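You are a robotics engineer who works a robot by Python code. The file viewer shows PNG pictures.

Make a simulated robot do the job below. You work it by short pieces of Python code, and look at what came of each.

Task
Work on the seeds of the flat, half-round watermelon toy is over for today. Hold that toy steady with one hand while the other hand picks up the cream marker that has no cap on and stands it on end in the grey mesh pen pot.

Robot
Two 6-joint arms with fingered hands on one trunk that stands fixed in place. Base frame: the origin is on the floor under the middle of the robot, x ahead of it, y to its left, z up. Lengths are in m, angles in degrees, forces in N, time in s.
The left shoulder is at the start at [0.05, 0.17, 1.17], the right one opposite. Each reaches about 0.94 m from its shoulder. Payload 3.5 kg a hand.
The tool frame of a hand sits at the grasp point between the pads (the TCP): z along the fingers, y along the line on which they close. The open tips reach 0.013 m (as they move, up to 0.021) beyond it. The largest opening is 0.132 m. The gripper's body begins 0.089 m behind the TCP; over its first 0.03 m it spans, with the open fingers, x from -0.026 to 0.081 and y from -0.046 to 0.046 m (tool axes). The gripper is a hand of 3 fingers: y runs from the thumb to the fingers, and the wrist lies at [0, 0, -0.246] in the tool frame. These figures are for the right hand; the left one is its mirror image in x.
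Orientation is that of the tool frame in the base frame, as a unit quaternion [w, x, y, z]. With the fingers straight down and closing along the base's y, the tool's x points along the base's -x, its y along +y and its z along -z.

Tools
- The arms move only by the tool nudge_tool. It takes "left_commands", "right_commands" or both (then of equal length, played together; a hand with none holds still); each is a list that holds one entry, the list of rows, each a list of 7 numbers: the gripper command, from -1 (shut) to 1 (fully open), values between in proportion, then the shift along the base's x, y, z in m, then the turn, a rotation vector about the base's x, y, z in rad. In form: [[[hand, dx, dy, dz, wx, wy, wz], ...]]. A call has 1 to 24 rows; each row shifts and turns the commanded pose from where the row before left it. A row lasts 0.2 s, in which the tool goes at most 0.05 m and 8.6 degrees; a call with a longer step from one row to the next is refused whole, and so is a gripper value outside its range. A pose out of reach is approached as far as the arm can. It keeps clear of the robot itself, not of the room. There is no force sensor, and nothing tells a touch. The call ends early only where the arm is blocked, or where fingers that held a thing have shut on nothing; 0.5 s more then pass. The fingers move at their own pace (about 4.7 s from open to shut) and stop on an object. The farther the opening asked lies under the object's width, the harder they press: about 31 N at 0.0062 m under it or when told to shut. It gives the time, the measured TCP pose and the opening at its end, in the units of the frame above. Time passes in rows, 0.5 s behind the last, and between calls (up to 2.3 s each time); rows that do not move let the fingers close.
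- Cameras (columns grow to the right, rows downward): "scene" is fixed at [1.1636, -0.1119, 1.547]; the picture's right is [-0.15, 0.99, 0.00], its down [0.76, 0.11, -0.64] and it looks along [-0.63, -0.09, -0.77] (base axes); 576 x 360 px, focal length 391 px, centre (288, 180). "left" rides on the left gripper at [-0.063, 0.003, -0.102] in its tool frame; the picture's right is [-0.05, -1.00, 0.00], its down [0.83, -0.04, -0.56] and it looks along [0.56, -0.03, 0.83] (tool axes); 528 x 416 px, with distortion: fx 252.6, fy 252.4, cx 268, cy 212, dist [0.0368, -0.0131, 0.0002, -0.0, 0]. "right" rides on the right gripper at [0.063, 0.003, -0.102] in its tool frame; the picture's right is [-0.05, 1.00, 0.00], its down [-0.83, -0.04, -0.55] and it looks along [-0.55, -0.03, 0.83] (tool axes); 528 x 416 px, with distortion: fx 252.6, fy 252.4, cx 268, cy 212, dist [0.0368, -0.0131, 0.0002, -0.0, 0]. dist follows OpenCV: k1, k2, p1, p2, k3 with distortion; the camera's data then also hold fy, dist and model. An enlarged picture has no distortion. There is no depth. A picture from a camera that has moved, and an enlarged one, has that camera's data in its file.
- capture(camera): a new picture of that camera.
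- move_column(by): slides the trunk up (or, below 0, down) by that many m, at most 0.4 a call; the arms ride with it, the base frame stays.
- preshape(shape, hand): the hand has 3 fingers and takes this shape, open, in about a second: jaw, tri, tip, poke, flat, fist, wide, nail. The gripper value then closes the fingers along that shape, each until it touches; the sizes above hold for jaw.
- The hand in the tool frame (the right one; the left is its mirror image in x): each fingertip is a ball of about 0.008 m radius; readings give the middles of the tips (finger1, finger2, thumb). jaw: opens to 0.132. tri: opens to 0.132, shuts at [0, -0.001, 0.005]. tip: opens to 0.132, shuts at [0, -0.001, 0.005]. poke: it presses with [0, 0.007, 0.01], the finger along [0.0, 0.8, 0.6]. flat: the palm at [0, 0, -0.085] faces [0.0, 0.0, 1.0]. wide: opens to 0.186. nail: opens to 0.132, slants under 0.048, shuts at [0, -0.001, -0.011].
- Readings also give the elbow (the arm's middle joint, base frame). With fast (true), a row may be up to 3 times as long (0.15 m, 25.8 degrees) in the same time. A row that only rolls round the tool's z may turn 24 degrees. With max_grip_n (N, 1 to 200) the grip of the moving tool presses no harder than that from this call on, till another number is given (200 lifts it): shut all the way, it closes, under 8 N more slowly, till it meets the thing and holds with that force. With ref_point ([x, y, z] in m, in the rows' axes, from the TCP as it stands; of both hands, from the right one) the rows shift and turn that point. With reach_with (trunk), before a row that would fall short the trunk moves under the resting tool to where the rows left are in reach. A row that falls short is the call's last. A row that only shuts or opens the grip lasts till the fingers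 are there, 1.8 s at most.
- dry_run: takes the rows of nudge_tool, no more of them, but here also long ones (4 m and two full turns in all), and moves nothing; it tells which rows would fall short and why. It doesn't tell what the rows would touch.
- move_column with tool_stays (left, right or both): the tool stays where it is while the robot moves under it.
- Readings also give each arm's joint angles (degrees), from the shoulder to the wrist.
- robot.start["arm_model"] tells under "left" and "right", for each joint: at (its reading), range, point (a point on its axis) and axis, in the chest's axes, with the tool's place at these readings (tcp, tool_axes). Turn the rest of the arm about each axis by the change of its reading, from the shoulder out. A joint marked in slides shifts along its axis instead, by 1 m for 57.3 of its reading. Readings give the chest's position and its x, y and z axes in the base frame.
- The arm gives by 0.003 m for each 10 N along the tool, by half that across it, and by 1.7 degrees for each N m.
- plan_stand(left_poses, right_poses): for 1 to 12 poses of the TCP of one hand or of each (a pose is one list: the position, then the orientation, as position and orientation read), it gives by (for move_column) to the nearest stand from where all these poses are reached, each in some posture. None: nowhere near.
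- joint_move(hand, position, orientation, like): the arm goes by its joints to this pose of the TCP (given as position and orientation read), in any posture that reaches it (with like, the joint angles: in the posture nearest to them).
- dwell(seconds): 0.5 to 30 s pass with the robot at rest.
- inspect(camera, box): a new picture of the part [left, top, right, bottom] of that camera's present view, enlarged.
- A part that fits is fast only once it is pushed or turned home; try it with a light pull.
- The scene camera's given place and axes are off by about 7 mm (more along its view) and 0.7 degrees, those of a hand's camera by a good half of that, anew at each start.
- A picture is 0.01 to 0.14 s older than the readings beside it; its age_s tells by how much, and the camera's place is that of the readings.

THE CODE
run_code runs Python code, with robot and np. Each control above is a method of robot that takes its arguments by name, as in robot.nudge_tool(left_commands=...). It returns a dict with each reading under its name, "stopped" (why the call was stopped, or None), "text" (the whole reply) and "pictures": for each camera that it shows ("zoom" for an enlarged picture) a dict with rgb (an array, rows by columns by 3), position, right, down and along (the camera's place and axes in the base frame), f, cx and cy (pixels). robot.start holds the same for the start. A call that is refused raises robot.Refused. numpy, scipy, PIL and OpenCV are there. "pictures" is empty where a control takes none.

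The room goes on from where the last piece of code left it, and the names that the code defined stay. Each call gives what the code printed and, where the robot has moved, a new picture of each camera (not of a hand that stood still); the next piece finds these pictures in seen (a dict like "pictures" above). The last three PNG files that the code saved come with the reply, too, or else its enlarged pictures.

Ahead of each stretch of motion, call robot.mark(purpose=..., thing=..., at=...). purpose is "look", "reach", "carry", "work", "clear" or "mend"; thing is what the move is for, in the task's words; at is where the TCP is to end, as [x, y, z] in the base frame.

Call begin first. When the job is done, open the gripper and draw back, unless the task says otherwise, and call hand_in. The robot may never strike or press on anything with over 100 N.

Request:
begin()

```text
The code runs in /workdir/runs/start0.
clock: 0.0
left_position: [0.5231, 0.0474, 1.0251]
left_orientation: [0.0, 0.0, 1.0, 0.0]
left_opening: 0.1317
left_shape: jaw
left_fingertips: [[-0.0113, 0.0739, 0.0046], [0.0122, 0.0742, 0.0045], [-0.0002, -0.0752, 0.0042]]
left_joint angles: [-14.5, 101.9, 0.0, 4.5, 0.0, -101.9, 104.5]
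left_elbow: [0.4264, 0.0721, 1.2531]
right_position: [0.5394, -0.3978, 1.0545]
right_orientation: [0.0, 0.0, 1.0, 0.0]
right_opening: 0.1321
right_shape: jaw
right_fingertips: [[0.0119, 0.0738, 0.0047], [-0.0123, 0.074, 0.0048], [-0.0002, -0.075, 0.0039]]
right_joint angles: [24.8, 103.8, 0.0, 7.8, 0.0, -103.8, -114.8]
right_elbow: [0.4506, -0.3578, 1.2794]
trunk travel left (down, up): [-0.655, 0.055]
chest position: [0.0011, -0.0007, 1.169]
chest axes: [[1.0, 0.0, -0.0009], [0.0, 1.0, 0.0004], [0.0009, -0.0004, 1.0]]
at 0 s; pictures: scene, right, left
```

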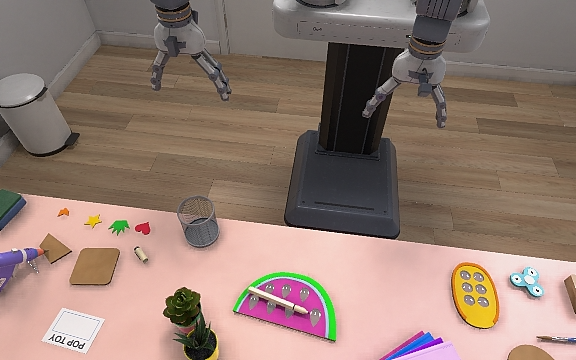

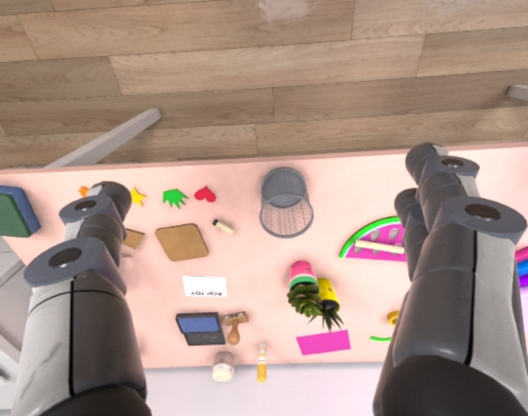

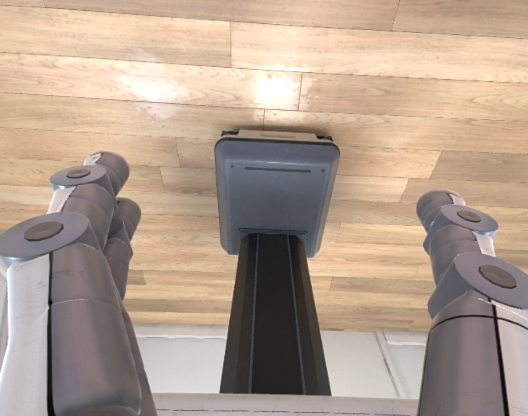

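```python
import json
s=robot.start
print(s.keys())
print(s['arm_model'])
for k,p in s['pictures'].items():
    print(k,{a:(b if a!='rgb' else b.shape) for a,b in p.items()})
z1=robot.inspect(camera='scene',box=[220,250,350,350])
z2=robot.inspect(camera='scene',box=[120,180,240,280])
z3=robot.inspect(camera='right',box=[320,190,420,280])
for z in (z1,z2,z3):
    print({a:(b if a!='rgb' else b.shape) for a,b in z['pictures']['zoom'].items()})
```

```text
dict_keys(['stopped', 'text', 'clock', 'left_position', 'left_orientation', 'left_opening', 'left_shape', 'left_fingertips', 'left_joint angles', 'left_elbow', 'right_position', 'right_orientation', 'right_opening', 'right_shape', 'right_fingertips', 'right_joint angles', 'right_elbow', 'trunk travel left (down, up)', 'chest position', 'chest axes', 'pictures', 'arm_model'])
{'left': {'at': [-14.52, 101.89, 0.01, 4.48, 0.0, -101.89, 104.52], 'range': [[-107.0, 107.0], [38.0, 138.0], [0.0, 0.0], [0.0, 16.0], [-164.0, 164.0], [-115.0, 115.0], [-172.0, 172.0]], 'point': [[0.0491, 0.1704, -0.1293], [0.049, 0.1705, 0.0007], [0.3331, 0.0969, 0.0628], [0.4261, 0.0728, 0.0831], [0.4261, 0.0728, 0.0831], [0.5208, 0.0483, 0.1038], [0.5209, 0.0483, 0.0388]], 'axis': [[-0.0009, 0.0004, 1.0], [-0.2508, -0.968, 0.0002], [0.0, 0.0, 0.0], [0.9471, -0.2453, 0.2069], [-0.9471, 0.2453, -0.2069], [-0.2508, -0.968, 0.0001], [-0.0009, 0.0004, 1.0]], 'slides': [False, False, False, True, False, False, False], 'tcp': [0.5211, 0.0482, -0.1425], 'tool_axes': [[-1.0, 0.0, -0.0009], [0.0, 1.0, -0.0004], [0.0009, -0.0004, -1.0]]}, 'right': {'at': [24.83, 103.81, 0.0, 7.76, 0.0, -103.8, -114.83], 'range': [[-107.0, 107.0], [38.0, 138.0], [0.0, 0.0], [0.0, 16.0], [-164.0, 164.0], [-115.0, 115.0], [-172.0, 172.0]], 'point': [[0.0491, -0.1696, -0.1291],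 [0.049, -0.1695, 0.0009], [0.3133, -0.2918, 0.0727], [0.4503, -0.3552, 0.11], [0.4503, -0.3552, 0.11], [0.5384, -0.3959, 0.1339], [0.5385, -0.396, 0.0689]], 'axis': [[0.0009, -0.0004, -1.0], [-0.4199, -0.9076, 0.0], [0.0, 0.0, 0.0], [0.8811, -0.4077, 0.2396], [0.8811, -0.4077, 0.2396], [-0.4199, -0.9076, 0.0001], [0.0009, -0.0005, -1.0]], 'slides': [False, False, False, True, False, False, False], 'tcp': [0.5387, -0.3961, -0.1124], 'tool_axes': [[-1.0, 0.0, -0.0009], [0.0, 1.0, -0.0005], [0.0009, -0.0005, -1.0]]}}
scene {'position': array([ 1.1636, -0.1119,  1.547 ]), 'right': array([-0.1458,  0.9893,  0.    ]), 'down': array([ 0.7621,  0.1123, -0.6376]), 'along': array([-0.6308, -0.093 , -0.7704]), 'f': 390.8, 'cx': 288.0, 'cy': 180.0, 'age_s': 0.112, 'rgb': (360, 576, 3)}
right {'position': array([ 0.4759, -0.3926,  1.156 ]), 'right': array([5.240e-02, 9.986e-01, 6.000e-04]), 'down': array([ 0.8315, -0.0439,  0.5538]), 'along': array([ 0.5531, -0.0285, -0.8326]), 'f': 252.6, 'cx': 268.0, 'cy': 212.0, 'fy': 252.4, 'dist': array([ 0.0368, -0.0131,  0.0002, -0.    ,  0.    ]), 'model': 'radial', 'age_s': 0.112, 'rgb': (416, 528, 3)}
left {'position': array([0.5847, 0.0511, 1.1267]), 'right': array([ 0.0531, -0.9986, -0.0014]), 'down': array([-0.8306, -0.0449,  0.555 ]), 'along': array([-0.5542, -0.0283, -0.8319]), 'f': 252.6, 'cx': 268.0, 'cy': 212.0, 'fy': 252.4, 'dist': array([ 0.0368, -0.0131,  0.0002, -0.    ,  0.    ]), 'model': 'radial', 'age_s': 0.104, 'rgb': (416, 528, 3)}
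{'position': array([ 1.1636, -0.1119,  1.547 ]), 'right': array([-0.1458,  0.9893,  0.    ]), 'down': array([ 0.7621,  0.1123, -0.6376]), 'along': array([-0.6308, -0.093 , -0.7704]), 'f': 1407.0, 'cx': 298.8, 'cy': -252.0, 'age_s': 0.112, 'rgb': (360, 576, 3)}
{'position': array([ 1.1636, -0.1119,  1.547 ]), 'right': array([-0.1458,  0.9893,  0.    ]), 'down': array([ 0.7621,  0.1123, -0.6376]), 'along': array([-0.6308, -0.093 , -0.7704]), 'f': 1407.0, 'cx': 676.8, 'cy': 0.0, 'age_s': 0.112, 'rgb': (360, 576, 3)}
{'position': array([ 0.4759, -0.3926,  1.156 ]), 'right': array([5.240e-02, 9.986e-01, 6.000e-04]), 'down': array([ 0.8315, -0.0439,  0.5538]), 'along': array([ 0.5531, -0.0285, -0.8326]), 'f': 1177.3, 'cx': -207.0, 'cy': 102.4, 'age_s': 0.112, 'rgb': (419, 528, 3)}
at 0 s; pictures: 002_zoom.png, 003_zoom.png, 004_zoom.png
```

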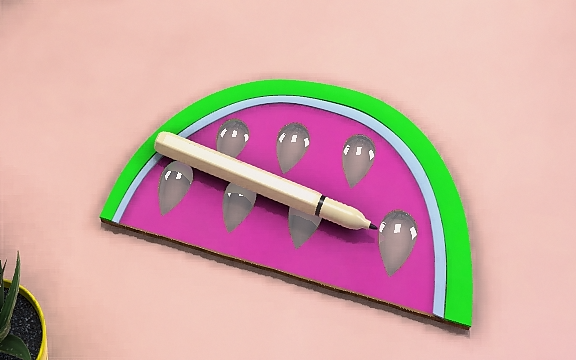

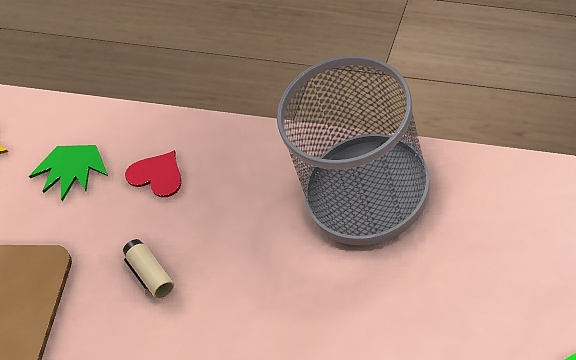

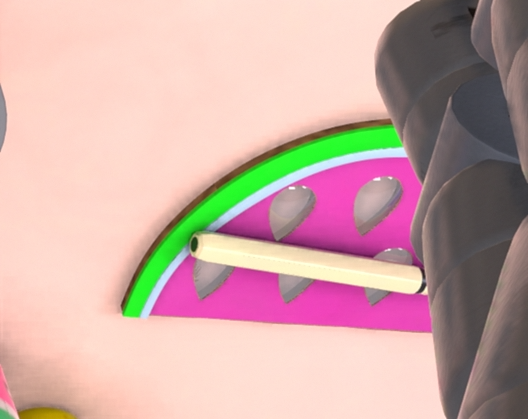

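```python
from PIL import Image
import cv2
def zoom(cam,box,name=None,sc=2):
    z=robot.inspect(camera=cam,box=box)['pictures']['zoom']
    if name:
        im=Image.fromarray(np.asarray(z['rgb']).astype(np.uint8)); im=im.resize((im.width*sc,im.height*sc),Image.LANCZOS); im.save(name)
    return z
zs=zoom('scene',[236,265,332,325],'a.png')
zr=zoom('right',[335,205,423,274],'b.png')
zp=zoom('right',[242,160,330,245],'c.png')
for z in (zs,zr,zp):print({a:(b if a!='rgb' else b.shape) for a,b in z.items()})
```

```text
{'position': array([ 1.1636, -0.1119,  1.547 ]), 'right': array([-0.1458,  0.9893,  0.    ]), 'down': array([ 0.7621,  0.1123, -0.6376]), 'along': array([-0.6308, -0.093 , -0.7704]), 'f': 2345.0, 'cx': 312.0, 'cy': -510.0, 'age_s': 0.112, 'rgb': (360, 576, 3)}
{'position': array([ 0.4759, -0.3926,  1.156 ]), 'right': array([5.240e-02, 9.986e-01, 6.000e-04]), 'down': array([ 0.8315, -0.0439,  0.5538]), 'along': array([ 0.5531, -0.0285, -0.8326]), 'f': 1537.6, 'cx': -405.4, 'cy': 42.6, 'age_s': 0.112, 'rgb': (419, 528, 3)}
{'position': array([ 0.4759, -0.3926,  1.156 ]), 'right': array([5.240e-02, 9.986e-01, 6.000e-04]), 'down': array([ 0.8315, -0.0439,  0.5538]), 'along': array([ 0.5531, -0.0285, -0.8326]), 'f': 1244.3, 'cx': 175.4, 'cy': 256.0, 'age_s': 0.112, 'rgb': (419, 528, 3)}
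at 0 s; pictures: a.png, b.png, c.png
```

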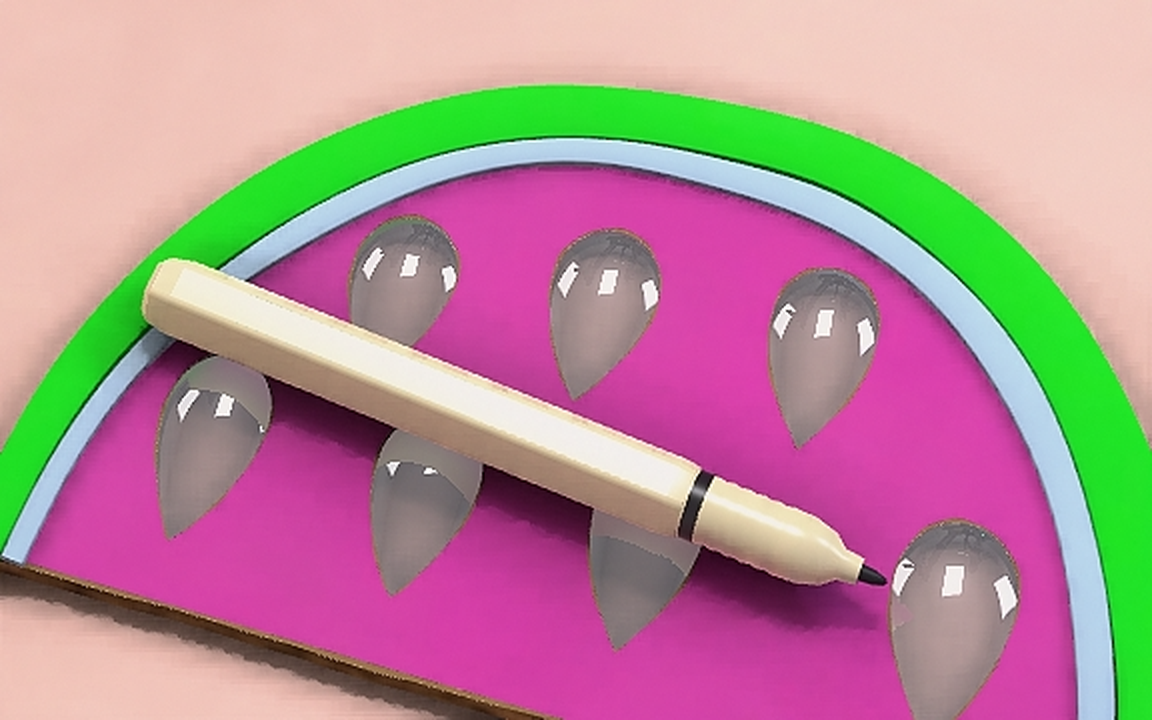

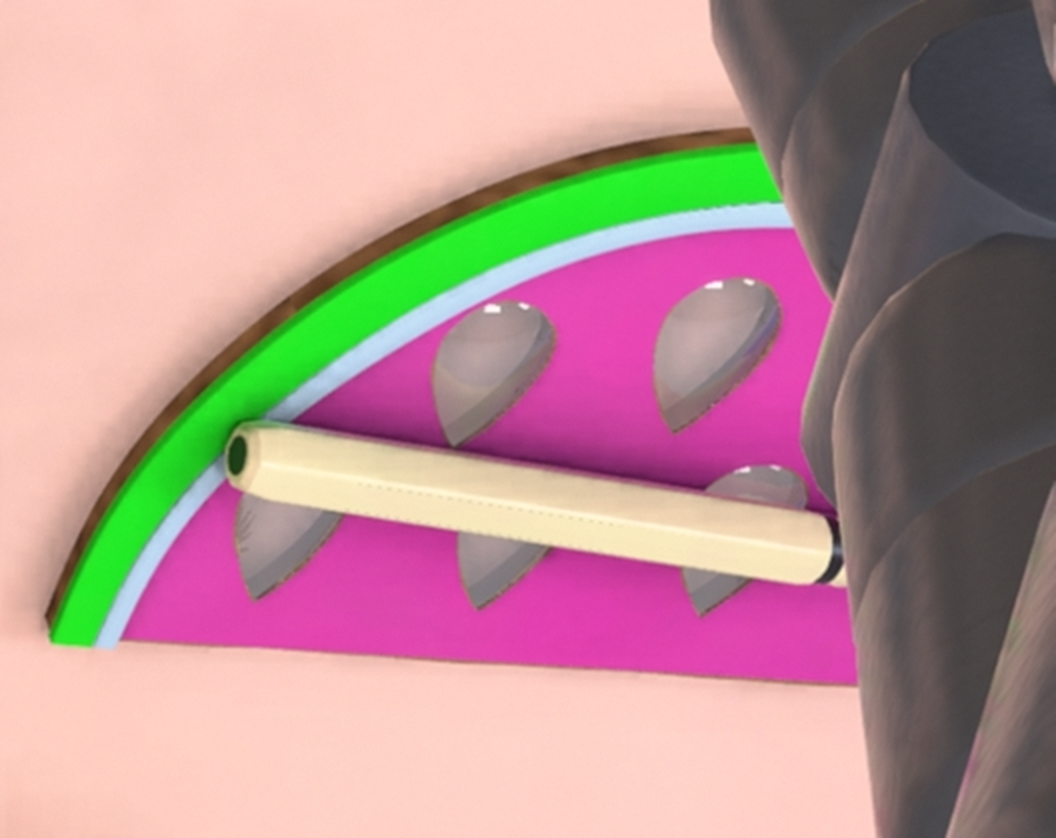

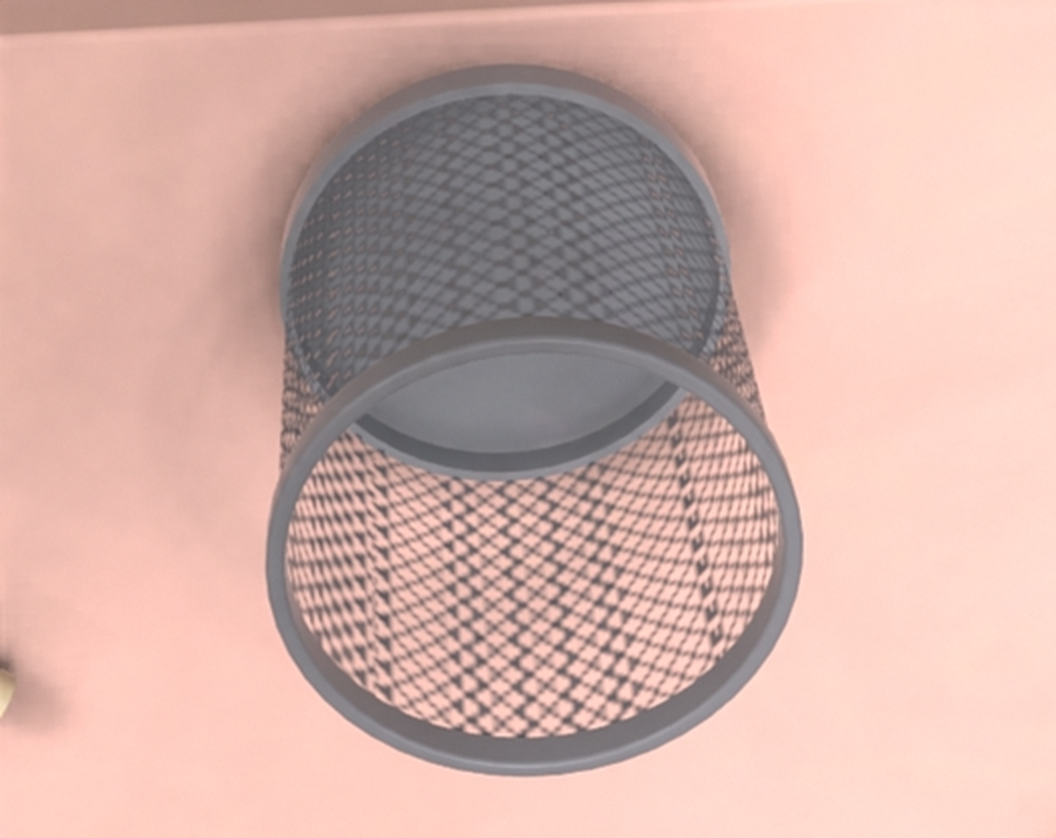

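```python
def ray(p,u,v,sc=1):
    u=u/sc;v=v/sc
    if 'dist' in p and p.get('dist') is not None:
        K=np.array([[p['f'],0,p['cx']],[0,p.get('fy',p['f']),p['cy']],[0,0,1]])
        x,y=cv2.undistortPoints(np.array([[[u,v]]],float),K,np.array(p['dist'],float))[0,0]
    else:
        x=(u-p['cx'])/p['f'];y=(v-p['cy'])/p['f']
    d=x*np.array(p['right'])+y*np.array(p['down'])+np.array(p['along'])
    return np.array(p['position'],float),d/np.linalg.norm(d)
def tri(*rs):
    A=np.zeros((3,3));b=np.zeros(3)
    for o,d in rs:
        M=np.eye(3)-np.outer(d,d);A+=M;b+=M@o
    P=np.linalg.solve(A,b)
    return P,[round(float(np.linalg.norm(np.cross(P-o,d))),4) for o,d in rs]
def onz(r,z):
    o,d=r;return o+d*(z-o[2])/d[2]
def proj(p,P,sc=1):
    q=np.array(P)-np.array(p['position']);z=q@p['along'];x=q@p['right']/z;y=q@p['down']/z
    if p.get('dist') is not None:
        k=p['dist'];r2=x*x+y*y;g=1+k[0]*r2+k[1]*r2*r2;x*=g;y*=g
    return np.array([p['cx']+p['f']*x,p['cy']+p.get('fy',p['f'])*y])*sc
np.set_printoptions(precision=4,suppress=True)
prs={'s1':((172,538),(257,600)),'s2':((393,595),(478,609)),'s3':((617,650),(701,616)),'u2':((574,399),(674,432)),'corner':((22,566),(120,640)),'butt':((155,290),(237,456)),'ring':((696,505),(833,549))}
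for k,(a,b) in prs.items():
    print(k,*tri(ray(zs,*a,2),ray(zr,*b,2)))
Z2=z2['pictures']['zoom'];Z1=z1['pictures']['zoom']
print('pot top',*tri(ray(Z2,345,113),ray(zp,534,546,2)))
print('pot bot',*tri(ray(Z2,368,189),ray(zp,505,280,2)))
zs2=zoom('scene',[166,190,232,252],'a.png')
zs3=zoom('scene',[130,270,250,360],'b.png')
zr3=zoom('right',[270,250,380,360],'c.png')
```

```text
s1 [ 0.8667 -0.2284  0.7517] [0.0063, 0.0063]
s2 [ 0.8707 -0.189   0.7518] [0.0063, 0.0063]
s3 [ 0.8741 -0.1495  0.7521] [0.0066, 0.0066]
u2 [ 0.8311 -0.1634  0.7518] [0.0067, 0.0067]
corner [ 0.8753 -0.2522  0.7519] [0.0069, 0.0069]
butt [ 0.8261 -0.2396  0.7593] [0.0062, 0.0062]
ring [ 0.8502 -0.1381  0.7621] [0.008, 0.008]
pot top [ 0.699  -0.3808  0.8356] [0.0058, 0.0058]
pot bot [ 0.699  -0.3811  0.7485] [0.0062, 0.0062]
at 0 s; pictures: a.png, b.png, c.png
```

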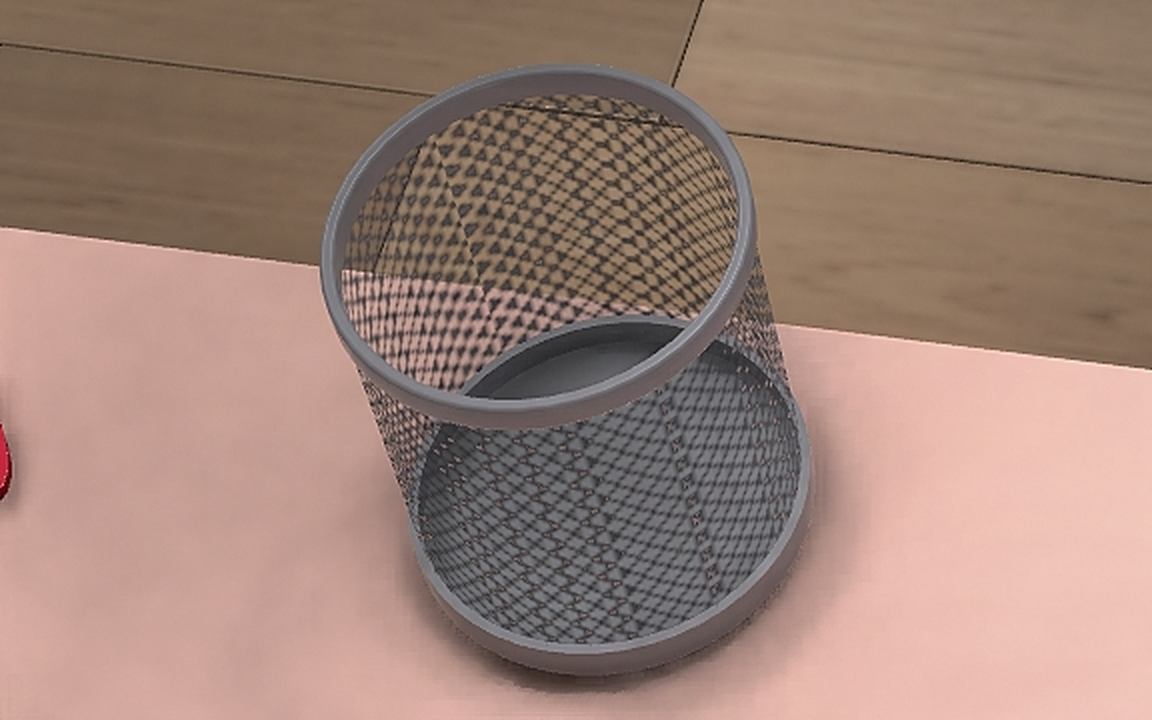

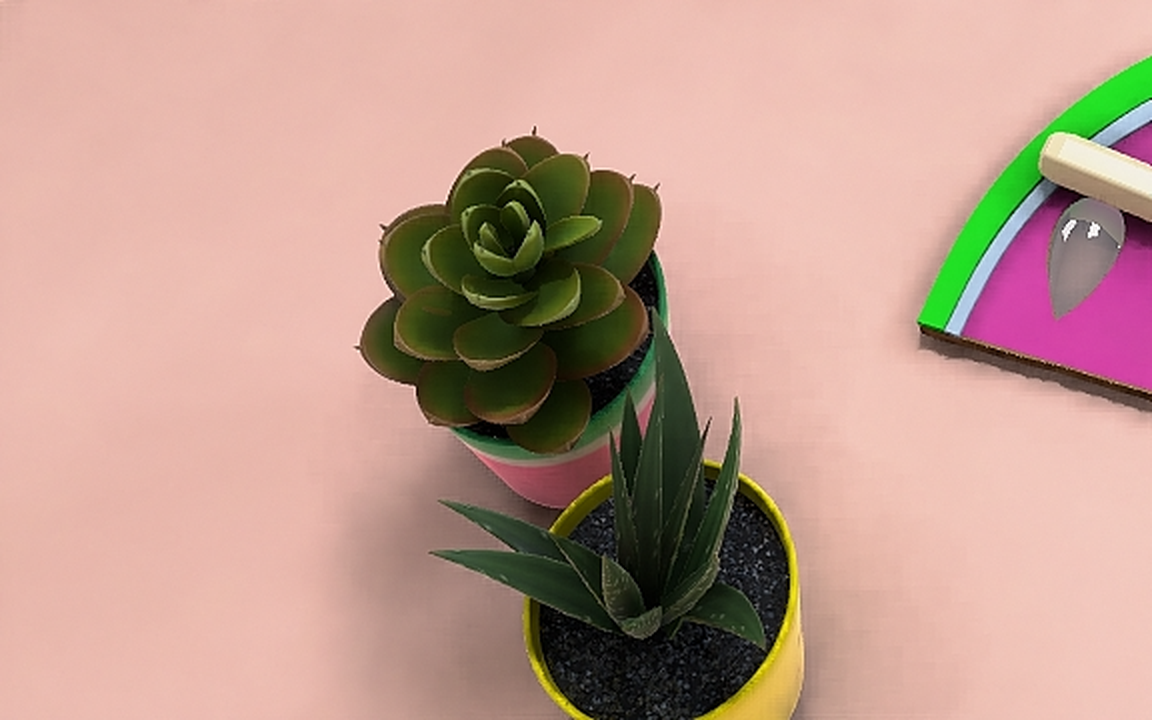

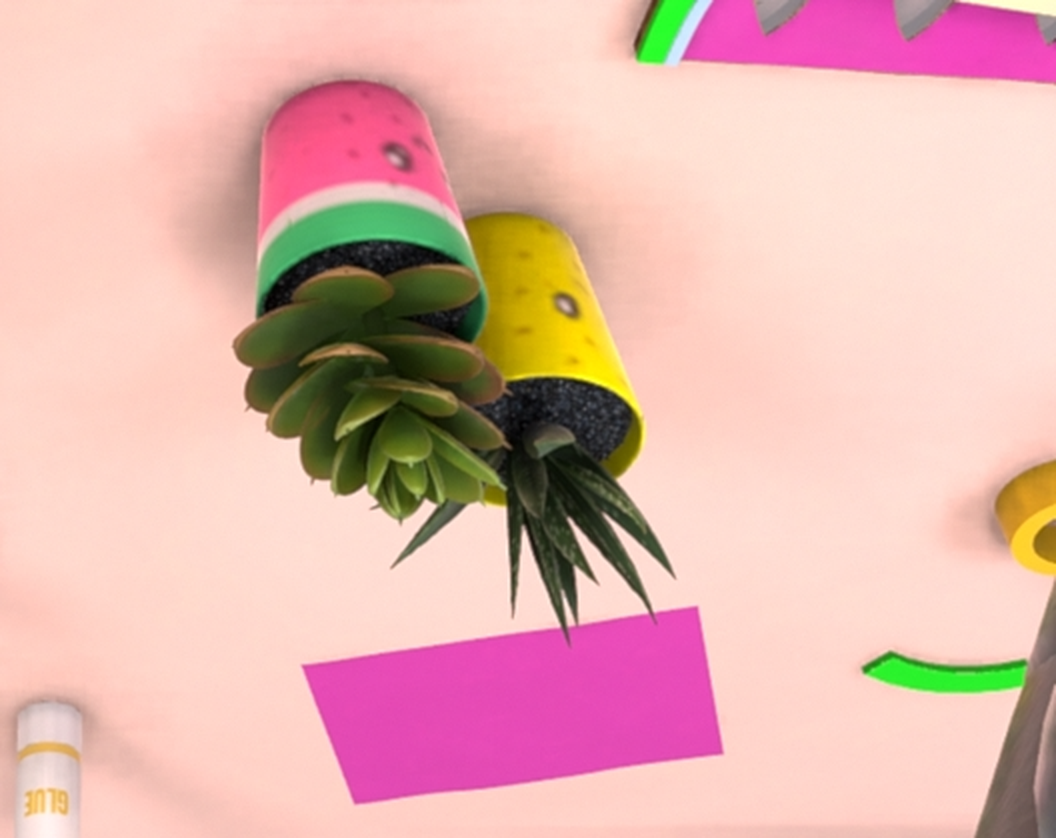

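```python
from scipy.spatial.transform import Rotation as Rot, Slerp
from PIL import ImageDraw
def Rq(q): return Rot.from_quat([q[1],q[2],q[3],q[0]]).as_matrix()
def qR(R):
    q=Rot.from_matrix(R).as_quat();return [float(q[3]),float(q[0]),float(q[1]),float(q[2])]
def pose(r,h): return np.array(r[h+'_position']),Rq(r[h+'_orientation'])
def tips(r,h):
    p,R=pose(r,h);return [p+R@np.array(t) for t in r[h+'_fingertips']]
def overlay(z,pts,name,sc=2,rad=0.008):
    im=Image.fromarray(np.asarray(z['rgb']).astype(np.uint8)); im=im.resize((im.width*sc,im.height*sc),Image.LANCZOS);d=ImageDraw.Draw(im)
    for P in pts:
        u,v=proj(z,P,sc);rr=rad*z['f']*sc/((np.array(P)-z['position'])@z['along'])
        d.ellipse([u-rr,v-rr,u+rr,v+rr],outline=(255,0,0));d.point([u,v],fill=(255,0,0))
    im.save(name)
zfr=zoom('scene',[135,45,245,110]);overlay(zfr,tips(s,'right'),'a.png')
zfl=zoom('scene',[350,70,460,135]);overlay(zfl,tips(s,'left'),'b.png')
overlay(s['pictures']['right'],tips(s,'right'),'c.png')
def frame(x,z):
    z=np.array(z,float);z/=np.linalg.norm(z);x=np.array(x,float);x=x-z*(x@z);x/=np.linalg.norm(x);return np.c_[x,np.cross(z,x),z]
ax=np.array([0.231,0.973,0]);fw=np.array([0.973,-0.231,0])
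for t in (20,22,24,26,28,30,34):
    R=frame(ax,fw*np.sin(np.radians(t))+np.array([0,0,-np.cos(np.radians(t))]))
    print(t,robot.plan_stand(right_poses=[[0.847,-0.142,0.766]+qR(R)])['text'])
```

```text
20 by: None
22 by: None
24 by: None
26 by: None
28 by: None
30 by: None
34 by: None
at 0 s; pictures: scene, a.png, b.png, c.png
```

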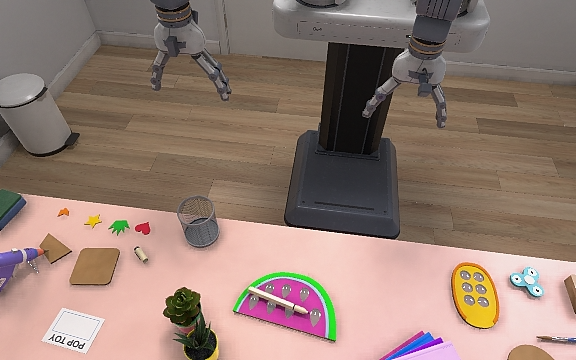

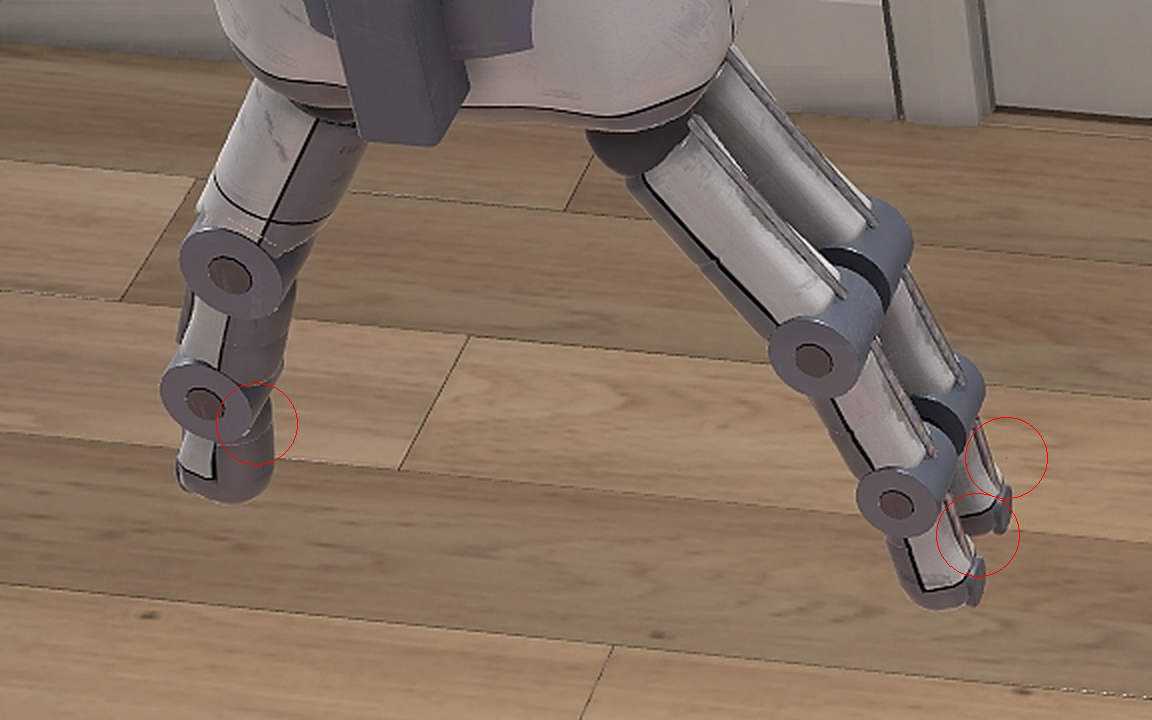

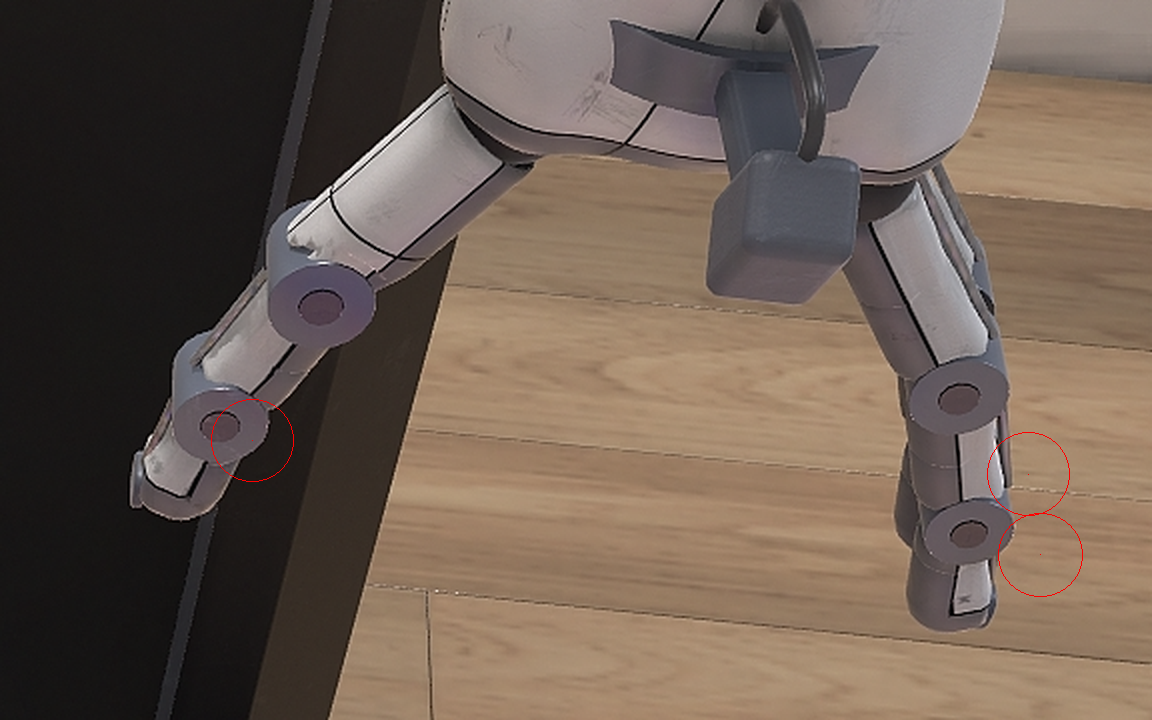

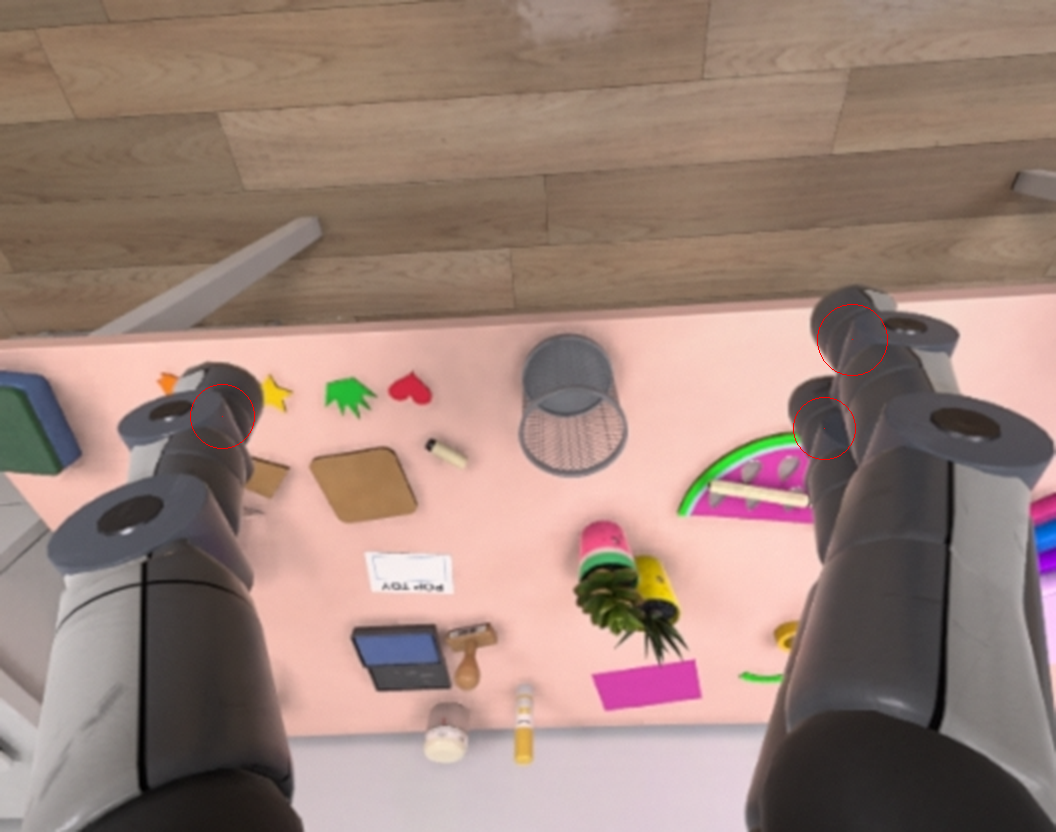

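```python
for t in (36,38,40,45,50,60):
    R=frame(ax,fw*np.sin(np.radians(t))+np.array([0,0,-np.cos(np.radians(t))]))
    print(t,robot.plan_stand(right_poses=[[0.847,-0.142,0.766]+qR(R)])['text'])
AM=s['arm_model']
def fk(h,q):
    m=AM[h];T=np.eye(4)
    for i in range(7):
        d=q[i]-m['at'][i];a=np.array(m['axis'][i]);p=np.array(m['point'][i]);E=np.eye(4)
        if np.linalg.norm(a)<0.5: continue
        a=a/np.linalg.norm(a)
        if m['slides'][i]: E[:3,3]=a*d/57.3
        else:
            E[:3,:3]=Rot.from_rotvec(a*np.radians(d)).as_matrix();E[:3,3]=p-E[:3,:3]@p
        T=T@E
    return T[:3,:3]@np.array(m['tcp'])+T[:3,3],T[:3,:3]@np.array(m['tool_axes']).T
from scipy.optimize import least_squares
def ik(h,P,R,chest,q0):
    idx=[0,1,3,4,5,6]
    def f(x):
        q=np.zeros(7);q[idx]=x;p,Rr=fk(h,q)
        return np.r_[(p+chest-P)*1000,Rot.from_matrix(Rr@R.T).as_rotvec()*200]
    r=least_squares(f,np.array(q0,float)[idx]);q=np.zeros(7);q[idx]=r.x;return q
chest=np.array(s['chest position'])+[0,0,-0.17]
for t in (20,24,26,28,30,34,40):
    R=frame(ax,fw*np.sin(np.radians(t))+np.array([0,0,-np.cos(np.radians(t))]))
    print(t,ik('right',np.array([0.847,-0.142,0.766]),R,chest,s['right_joint angles']).round(1))
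p0,R0=pose(s,'right')
for t in (24,26,28,32):
    R=frame(ax,fw*np.sin(np.radians(t))+np.array([0,0,-np.cos(np.radians(t))]))
    P=np.array([0.847,-0.142,0.766+0.17])
    print(t,robot.dry_run(right_commands=[[[1]+list(P-p0)+list(Rot.from_matrix(R@R0.T).as_rotvec())]])['text'])
```

```text
36 by: -0.2
38 by: -0.2
40 by: -0.2
45 by: -0.2
50 by: -0.2
60 by: -0.2
20 [ -3.8  89.8   0.   17.   -6.1 -70.7  18.2]
24 [ -4.2  89.2   0.   16.1  -7.7 -66.5  19.2]
26 [ -4.4  88.9   0.   15.7  -8.5 -64.3  19.8]
28 [ -4.6  88.6   0.   15.3  -9.4 -62.1  20.4]
30 [ -4.8  88.2   0.   14.9 -10.3 -59.9  21.1]
34 [ -5.2  87.4   0.   14.1 -12.4 -55.5  22.7]
40 [ -5.8  86.    0.   13.  -16.2 -48.7  25.8]
24 right hand would fall short: row 1 (row 1: joint 3 at its end (1 is at the shoulder); short by 0.006 m and 1.0 degrees; no clear posture reaches the last pose from here; it does with the tool turned by [14.0, -25.0, 9.0] degrees about the base axes; with reach_with the robot looks for a place from which the rows are in reach)
right fingertips at the last pose, as now bent (base frame): [[0.918, -0.145, 0.963], [0.912, -0.168, 0.963], [0.782, -0.125, 0.904]]
26 every row is in reach
right fingertips at the last pose, as now bent (base frame): [[0.917, -0.145, 0.966], [0.911, -0.168, 0.966], [0.783, -0.126, 0.901]]
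28 every row is in reach
right fingertips at the last pose, as now bent (base frame): [[0.916, -0.145, 0.968], [0.91, -0.168, 0.968], [0.785, -0.126, 0.899]]
32 every row is in reach
right fingertips at the last pose, as now bent (base frame): [[0.914, -0.144, 0.973], [0.908, -0.168, 0.973], [0.787, -0.127, 0.895]]
at 0 s; pictures: scene
```

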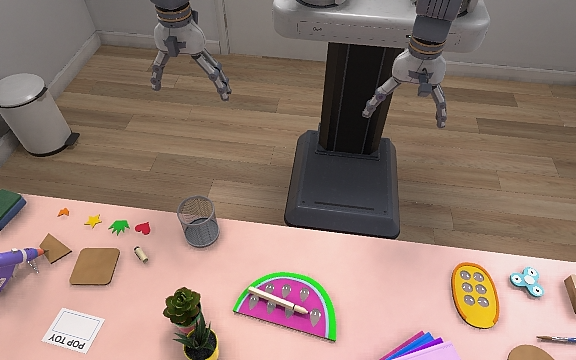

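```python
def mosaic(zl,name,sc=1):
    ims=[Image.fromarray(np.asarray(z['rgb']).astype(np.uint8)) for z in zl]
    W=sum(i.width for i in ims);H=max(i.height for i in ims);m=Image.new('RGB',(W,H));x=0
    for i in ims:m.paste(i,(x,0));x+=i.width
    m=m.resize((W*sc,H*sc),Image.LANCZOS);m.save(name)
zrt=zoom('right',[75,165,155,228]);overlay(zrt,tips(s,'right'),'a.png')
zrf=zoom('right',[365,135,485,230]);overlay(zrf,tips(s,'right'),'b.png')
zlf=zoom('left',[45,140,185,250]);zlt=zoom('left',[400,175,480,238]);mosaic([zlf,zlt],'c.png')
print([proj(zlf,t) for t in tips(s,'left')],[proj(zlt,t) for t in tips(s,'left')])
```

```text
[array([225.6219, 102.1028]), array([276.2638, 267.9885]), array([1426.7336,  241.2614])] [array([-1946.8435,   -55.3264]), array([-1858.0338,   235.5839]), array([159.5205, 188.7131])]
at 0 s; pictures: a.png, b.png, c.png
```

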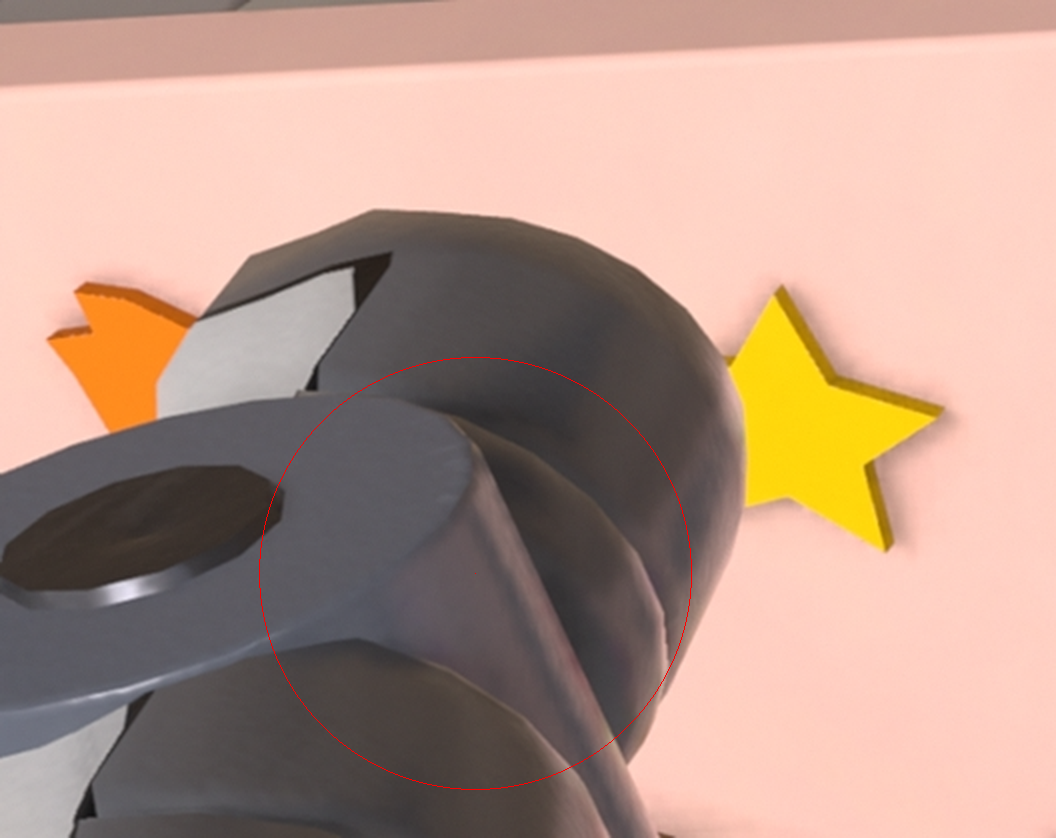

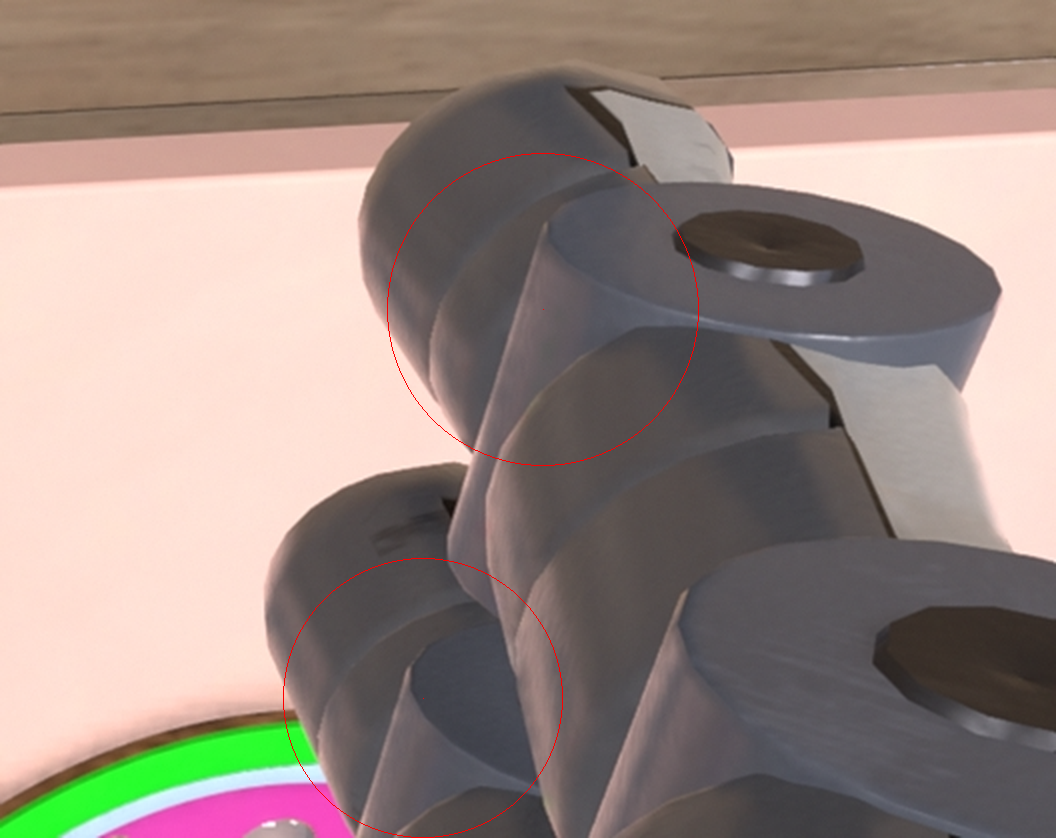

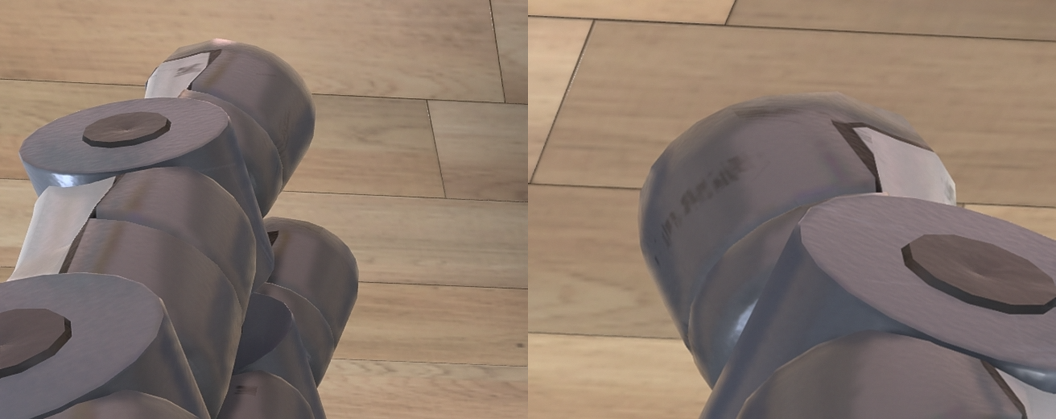

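```python
zh1=zoom('scene',[110,0,260,105],'a.png')
zh2=zoom('scene',[335,15,495,135],'b.png')
zh3=zoom('scene',[340,240,576,360],'c.png')
```

```text
at 0 s; pictures: a.png, b.png, c.png
```

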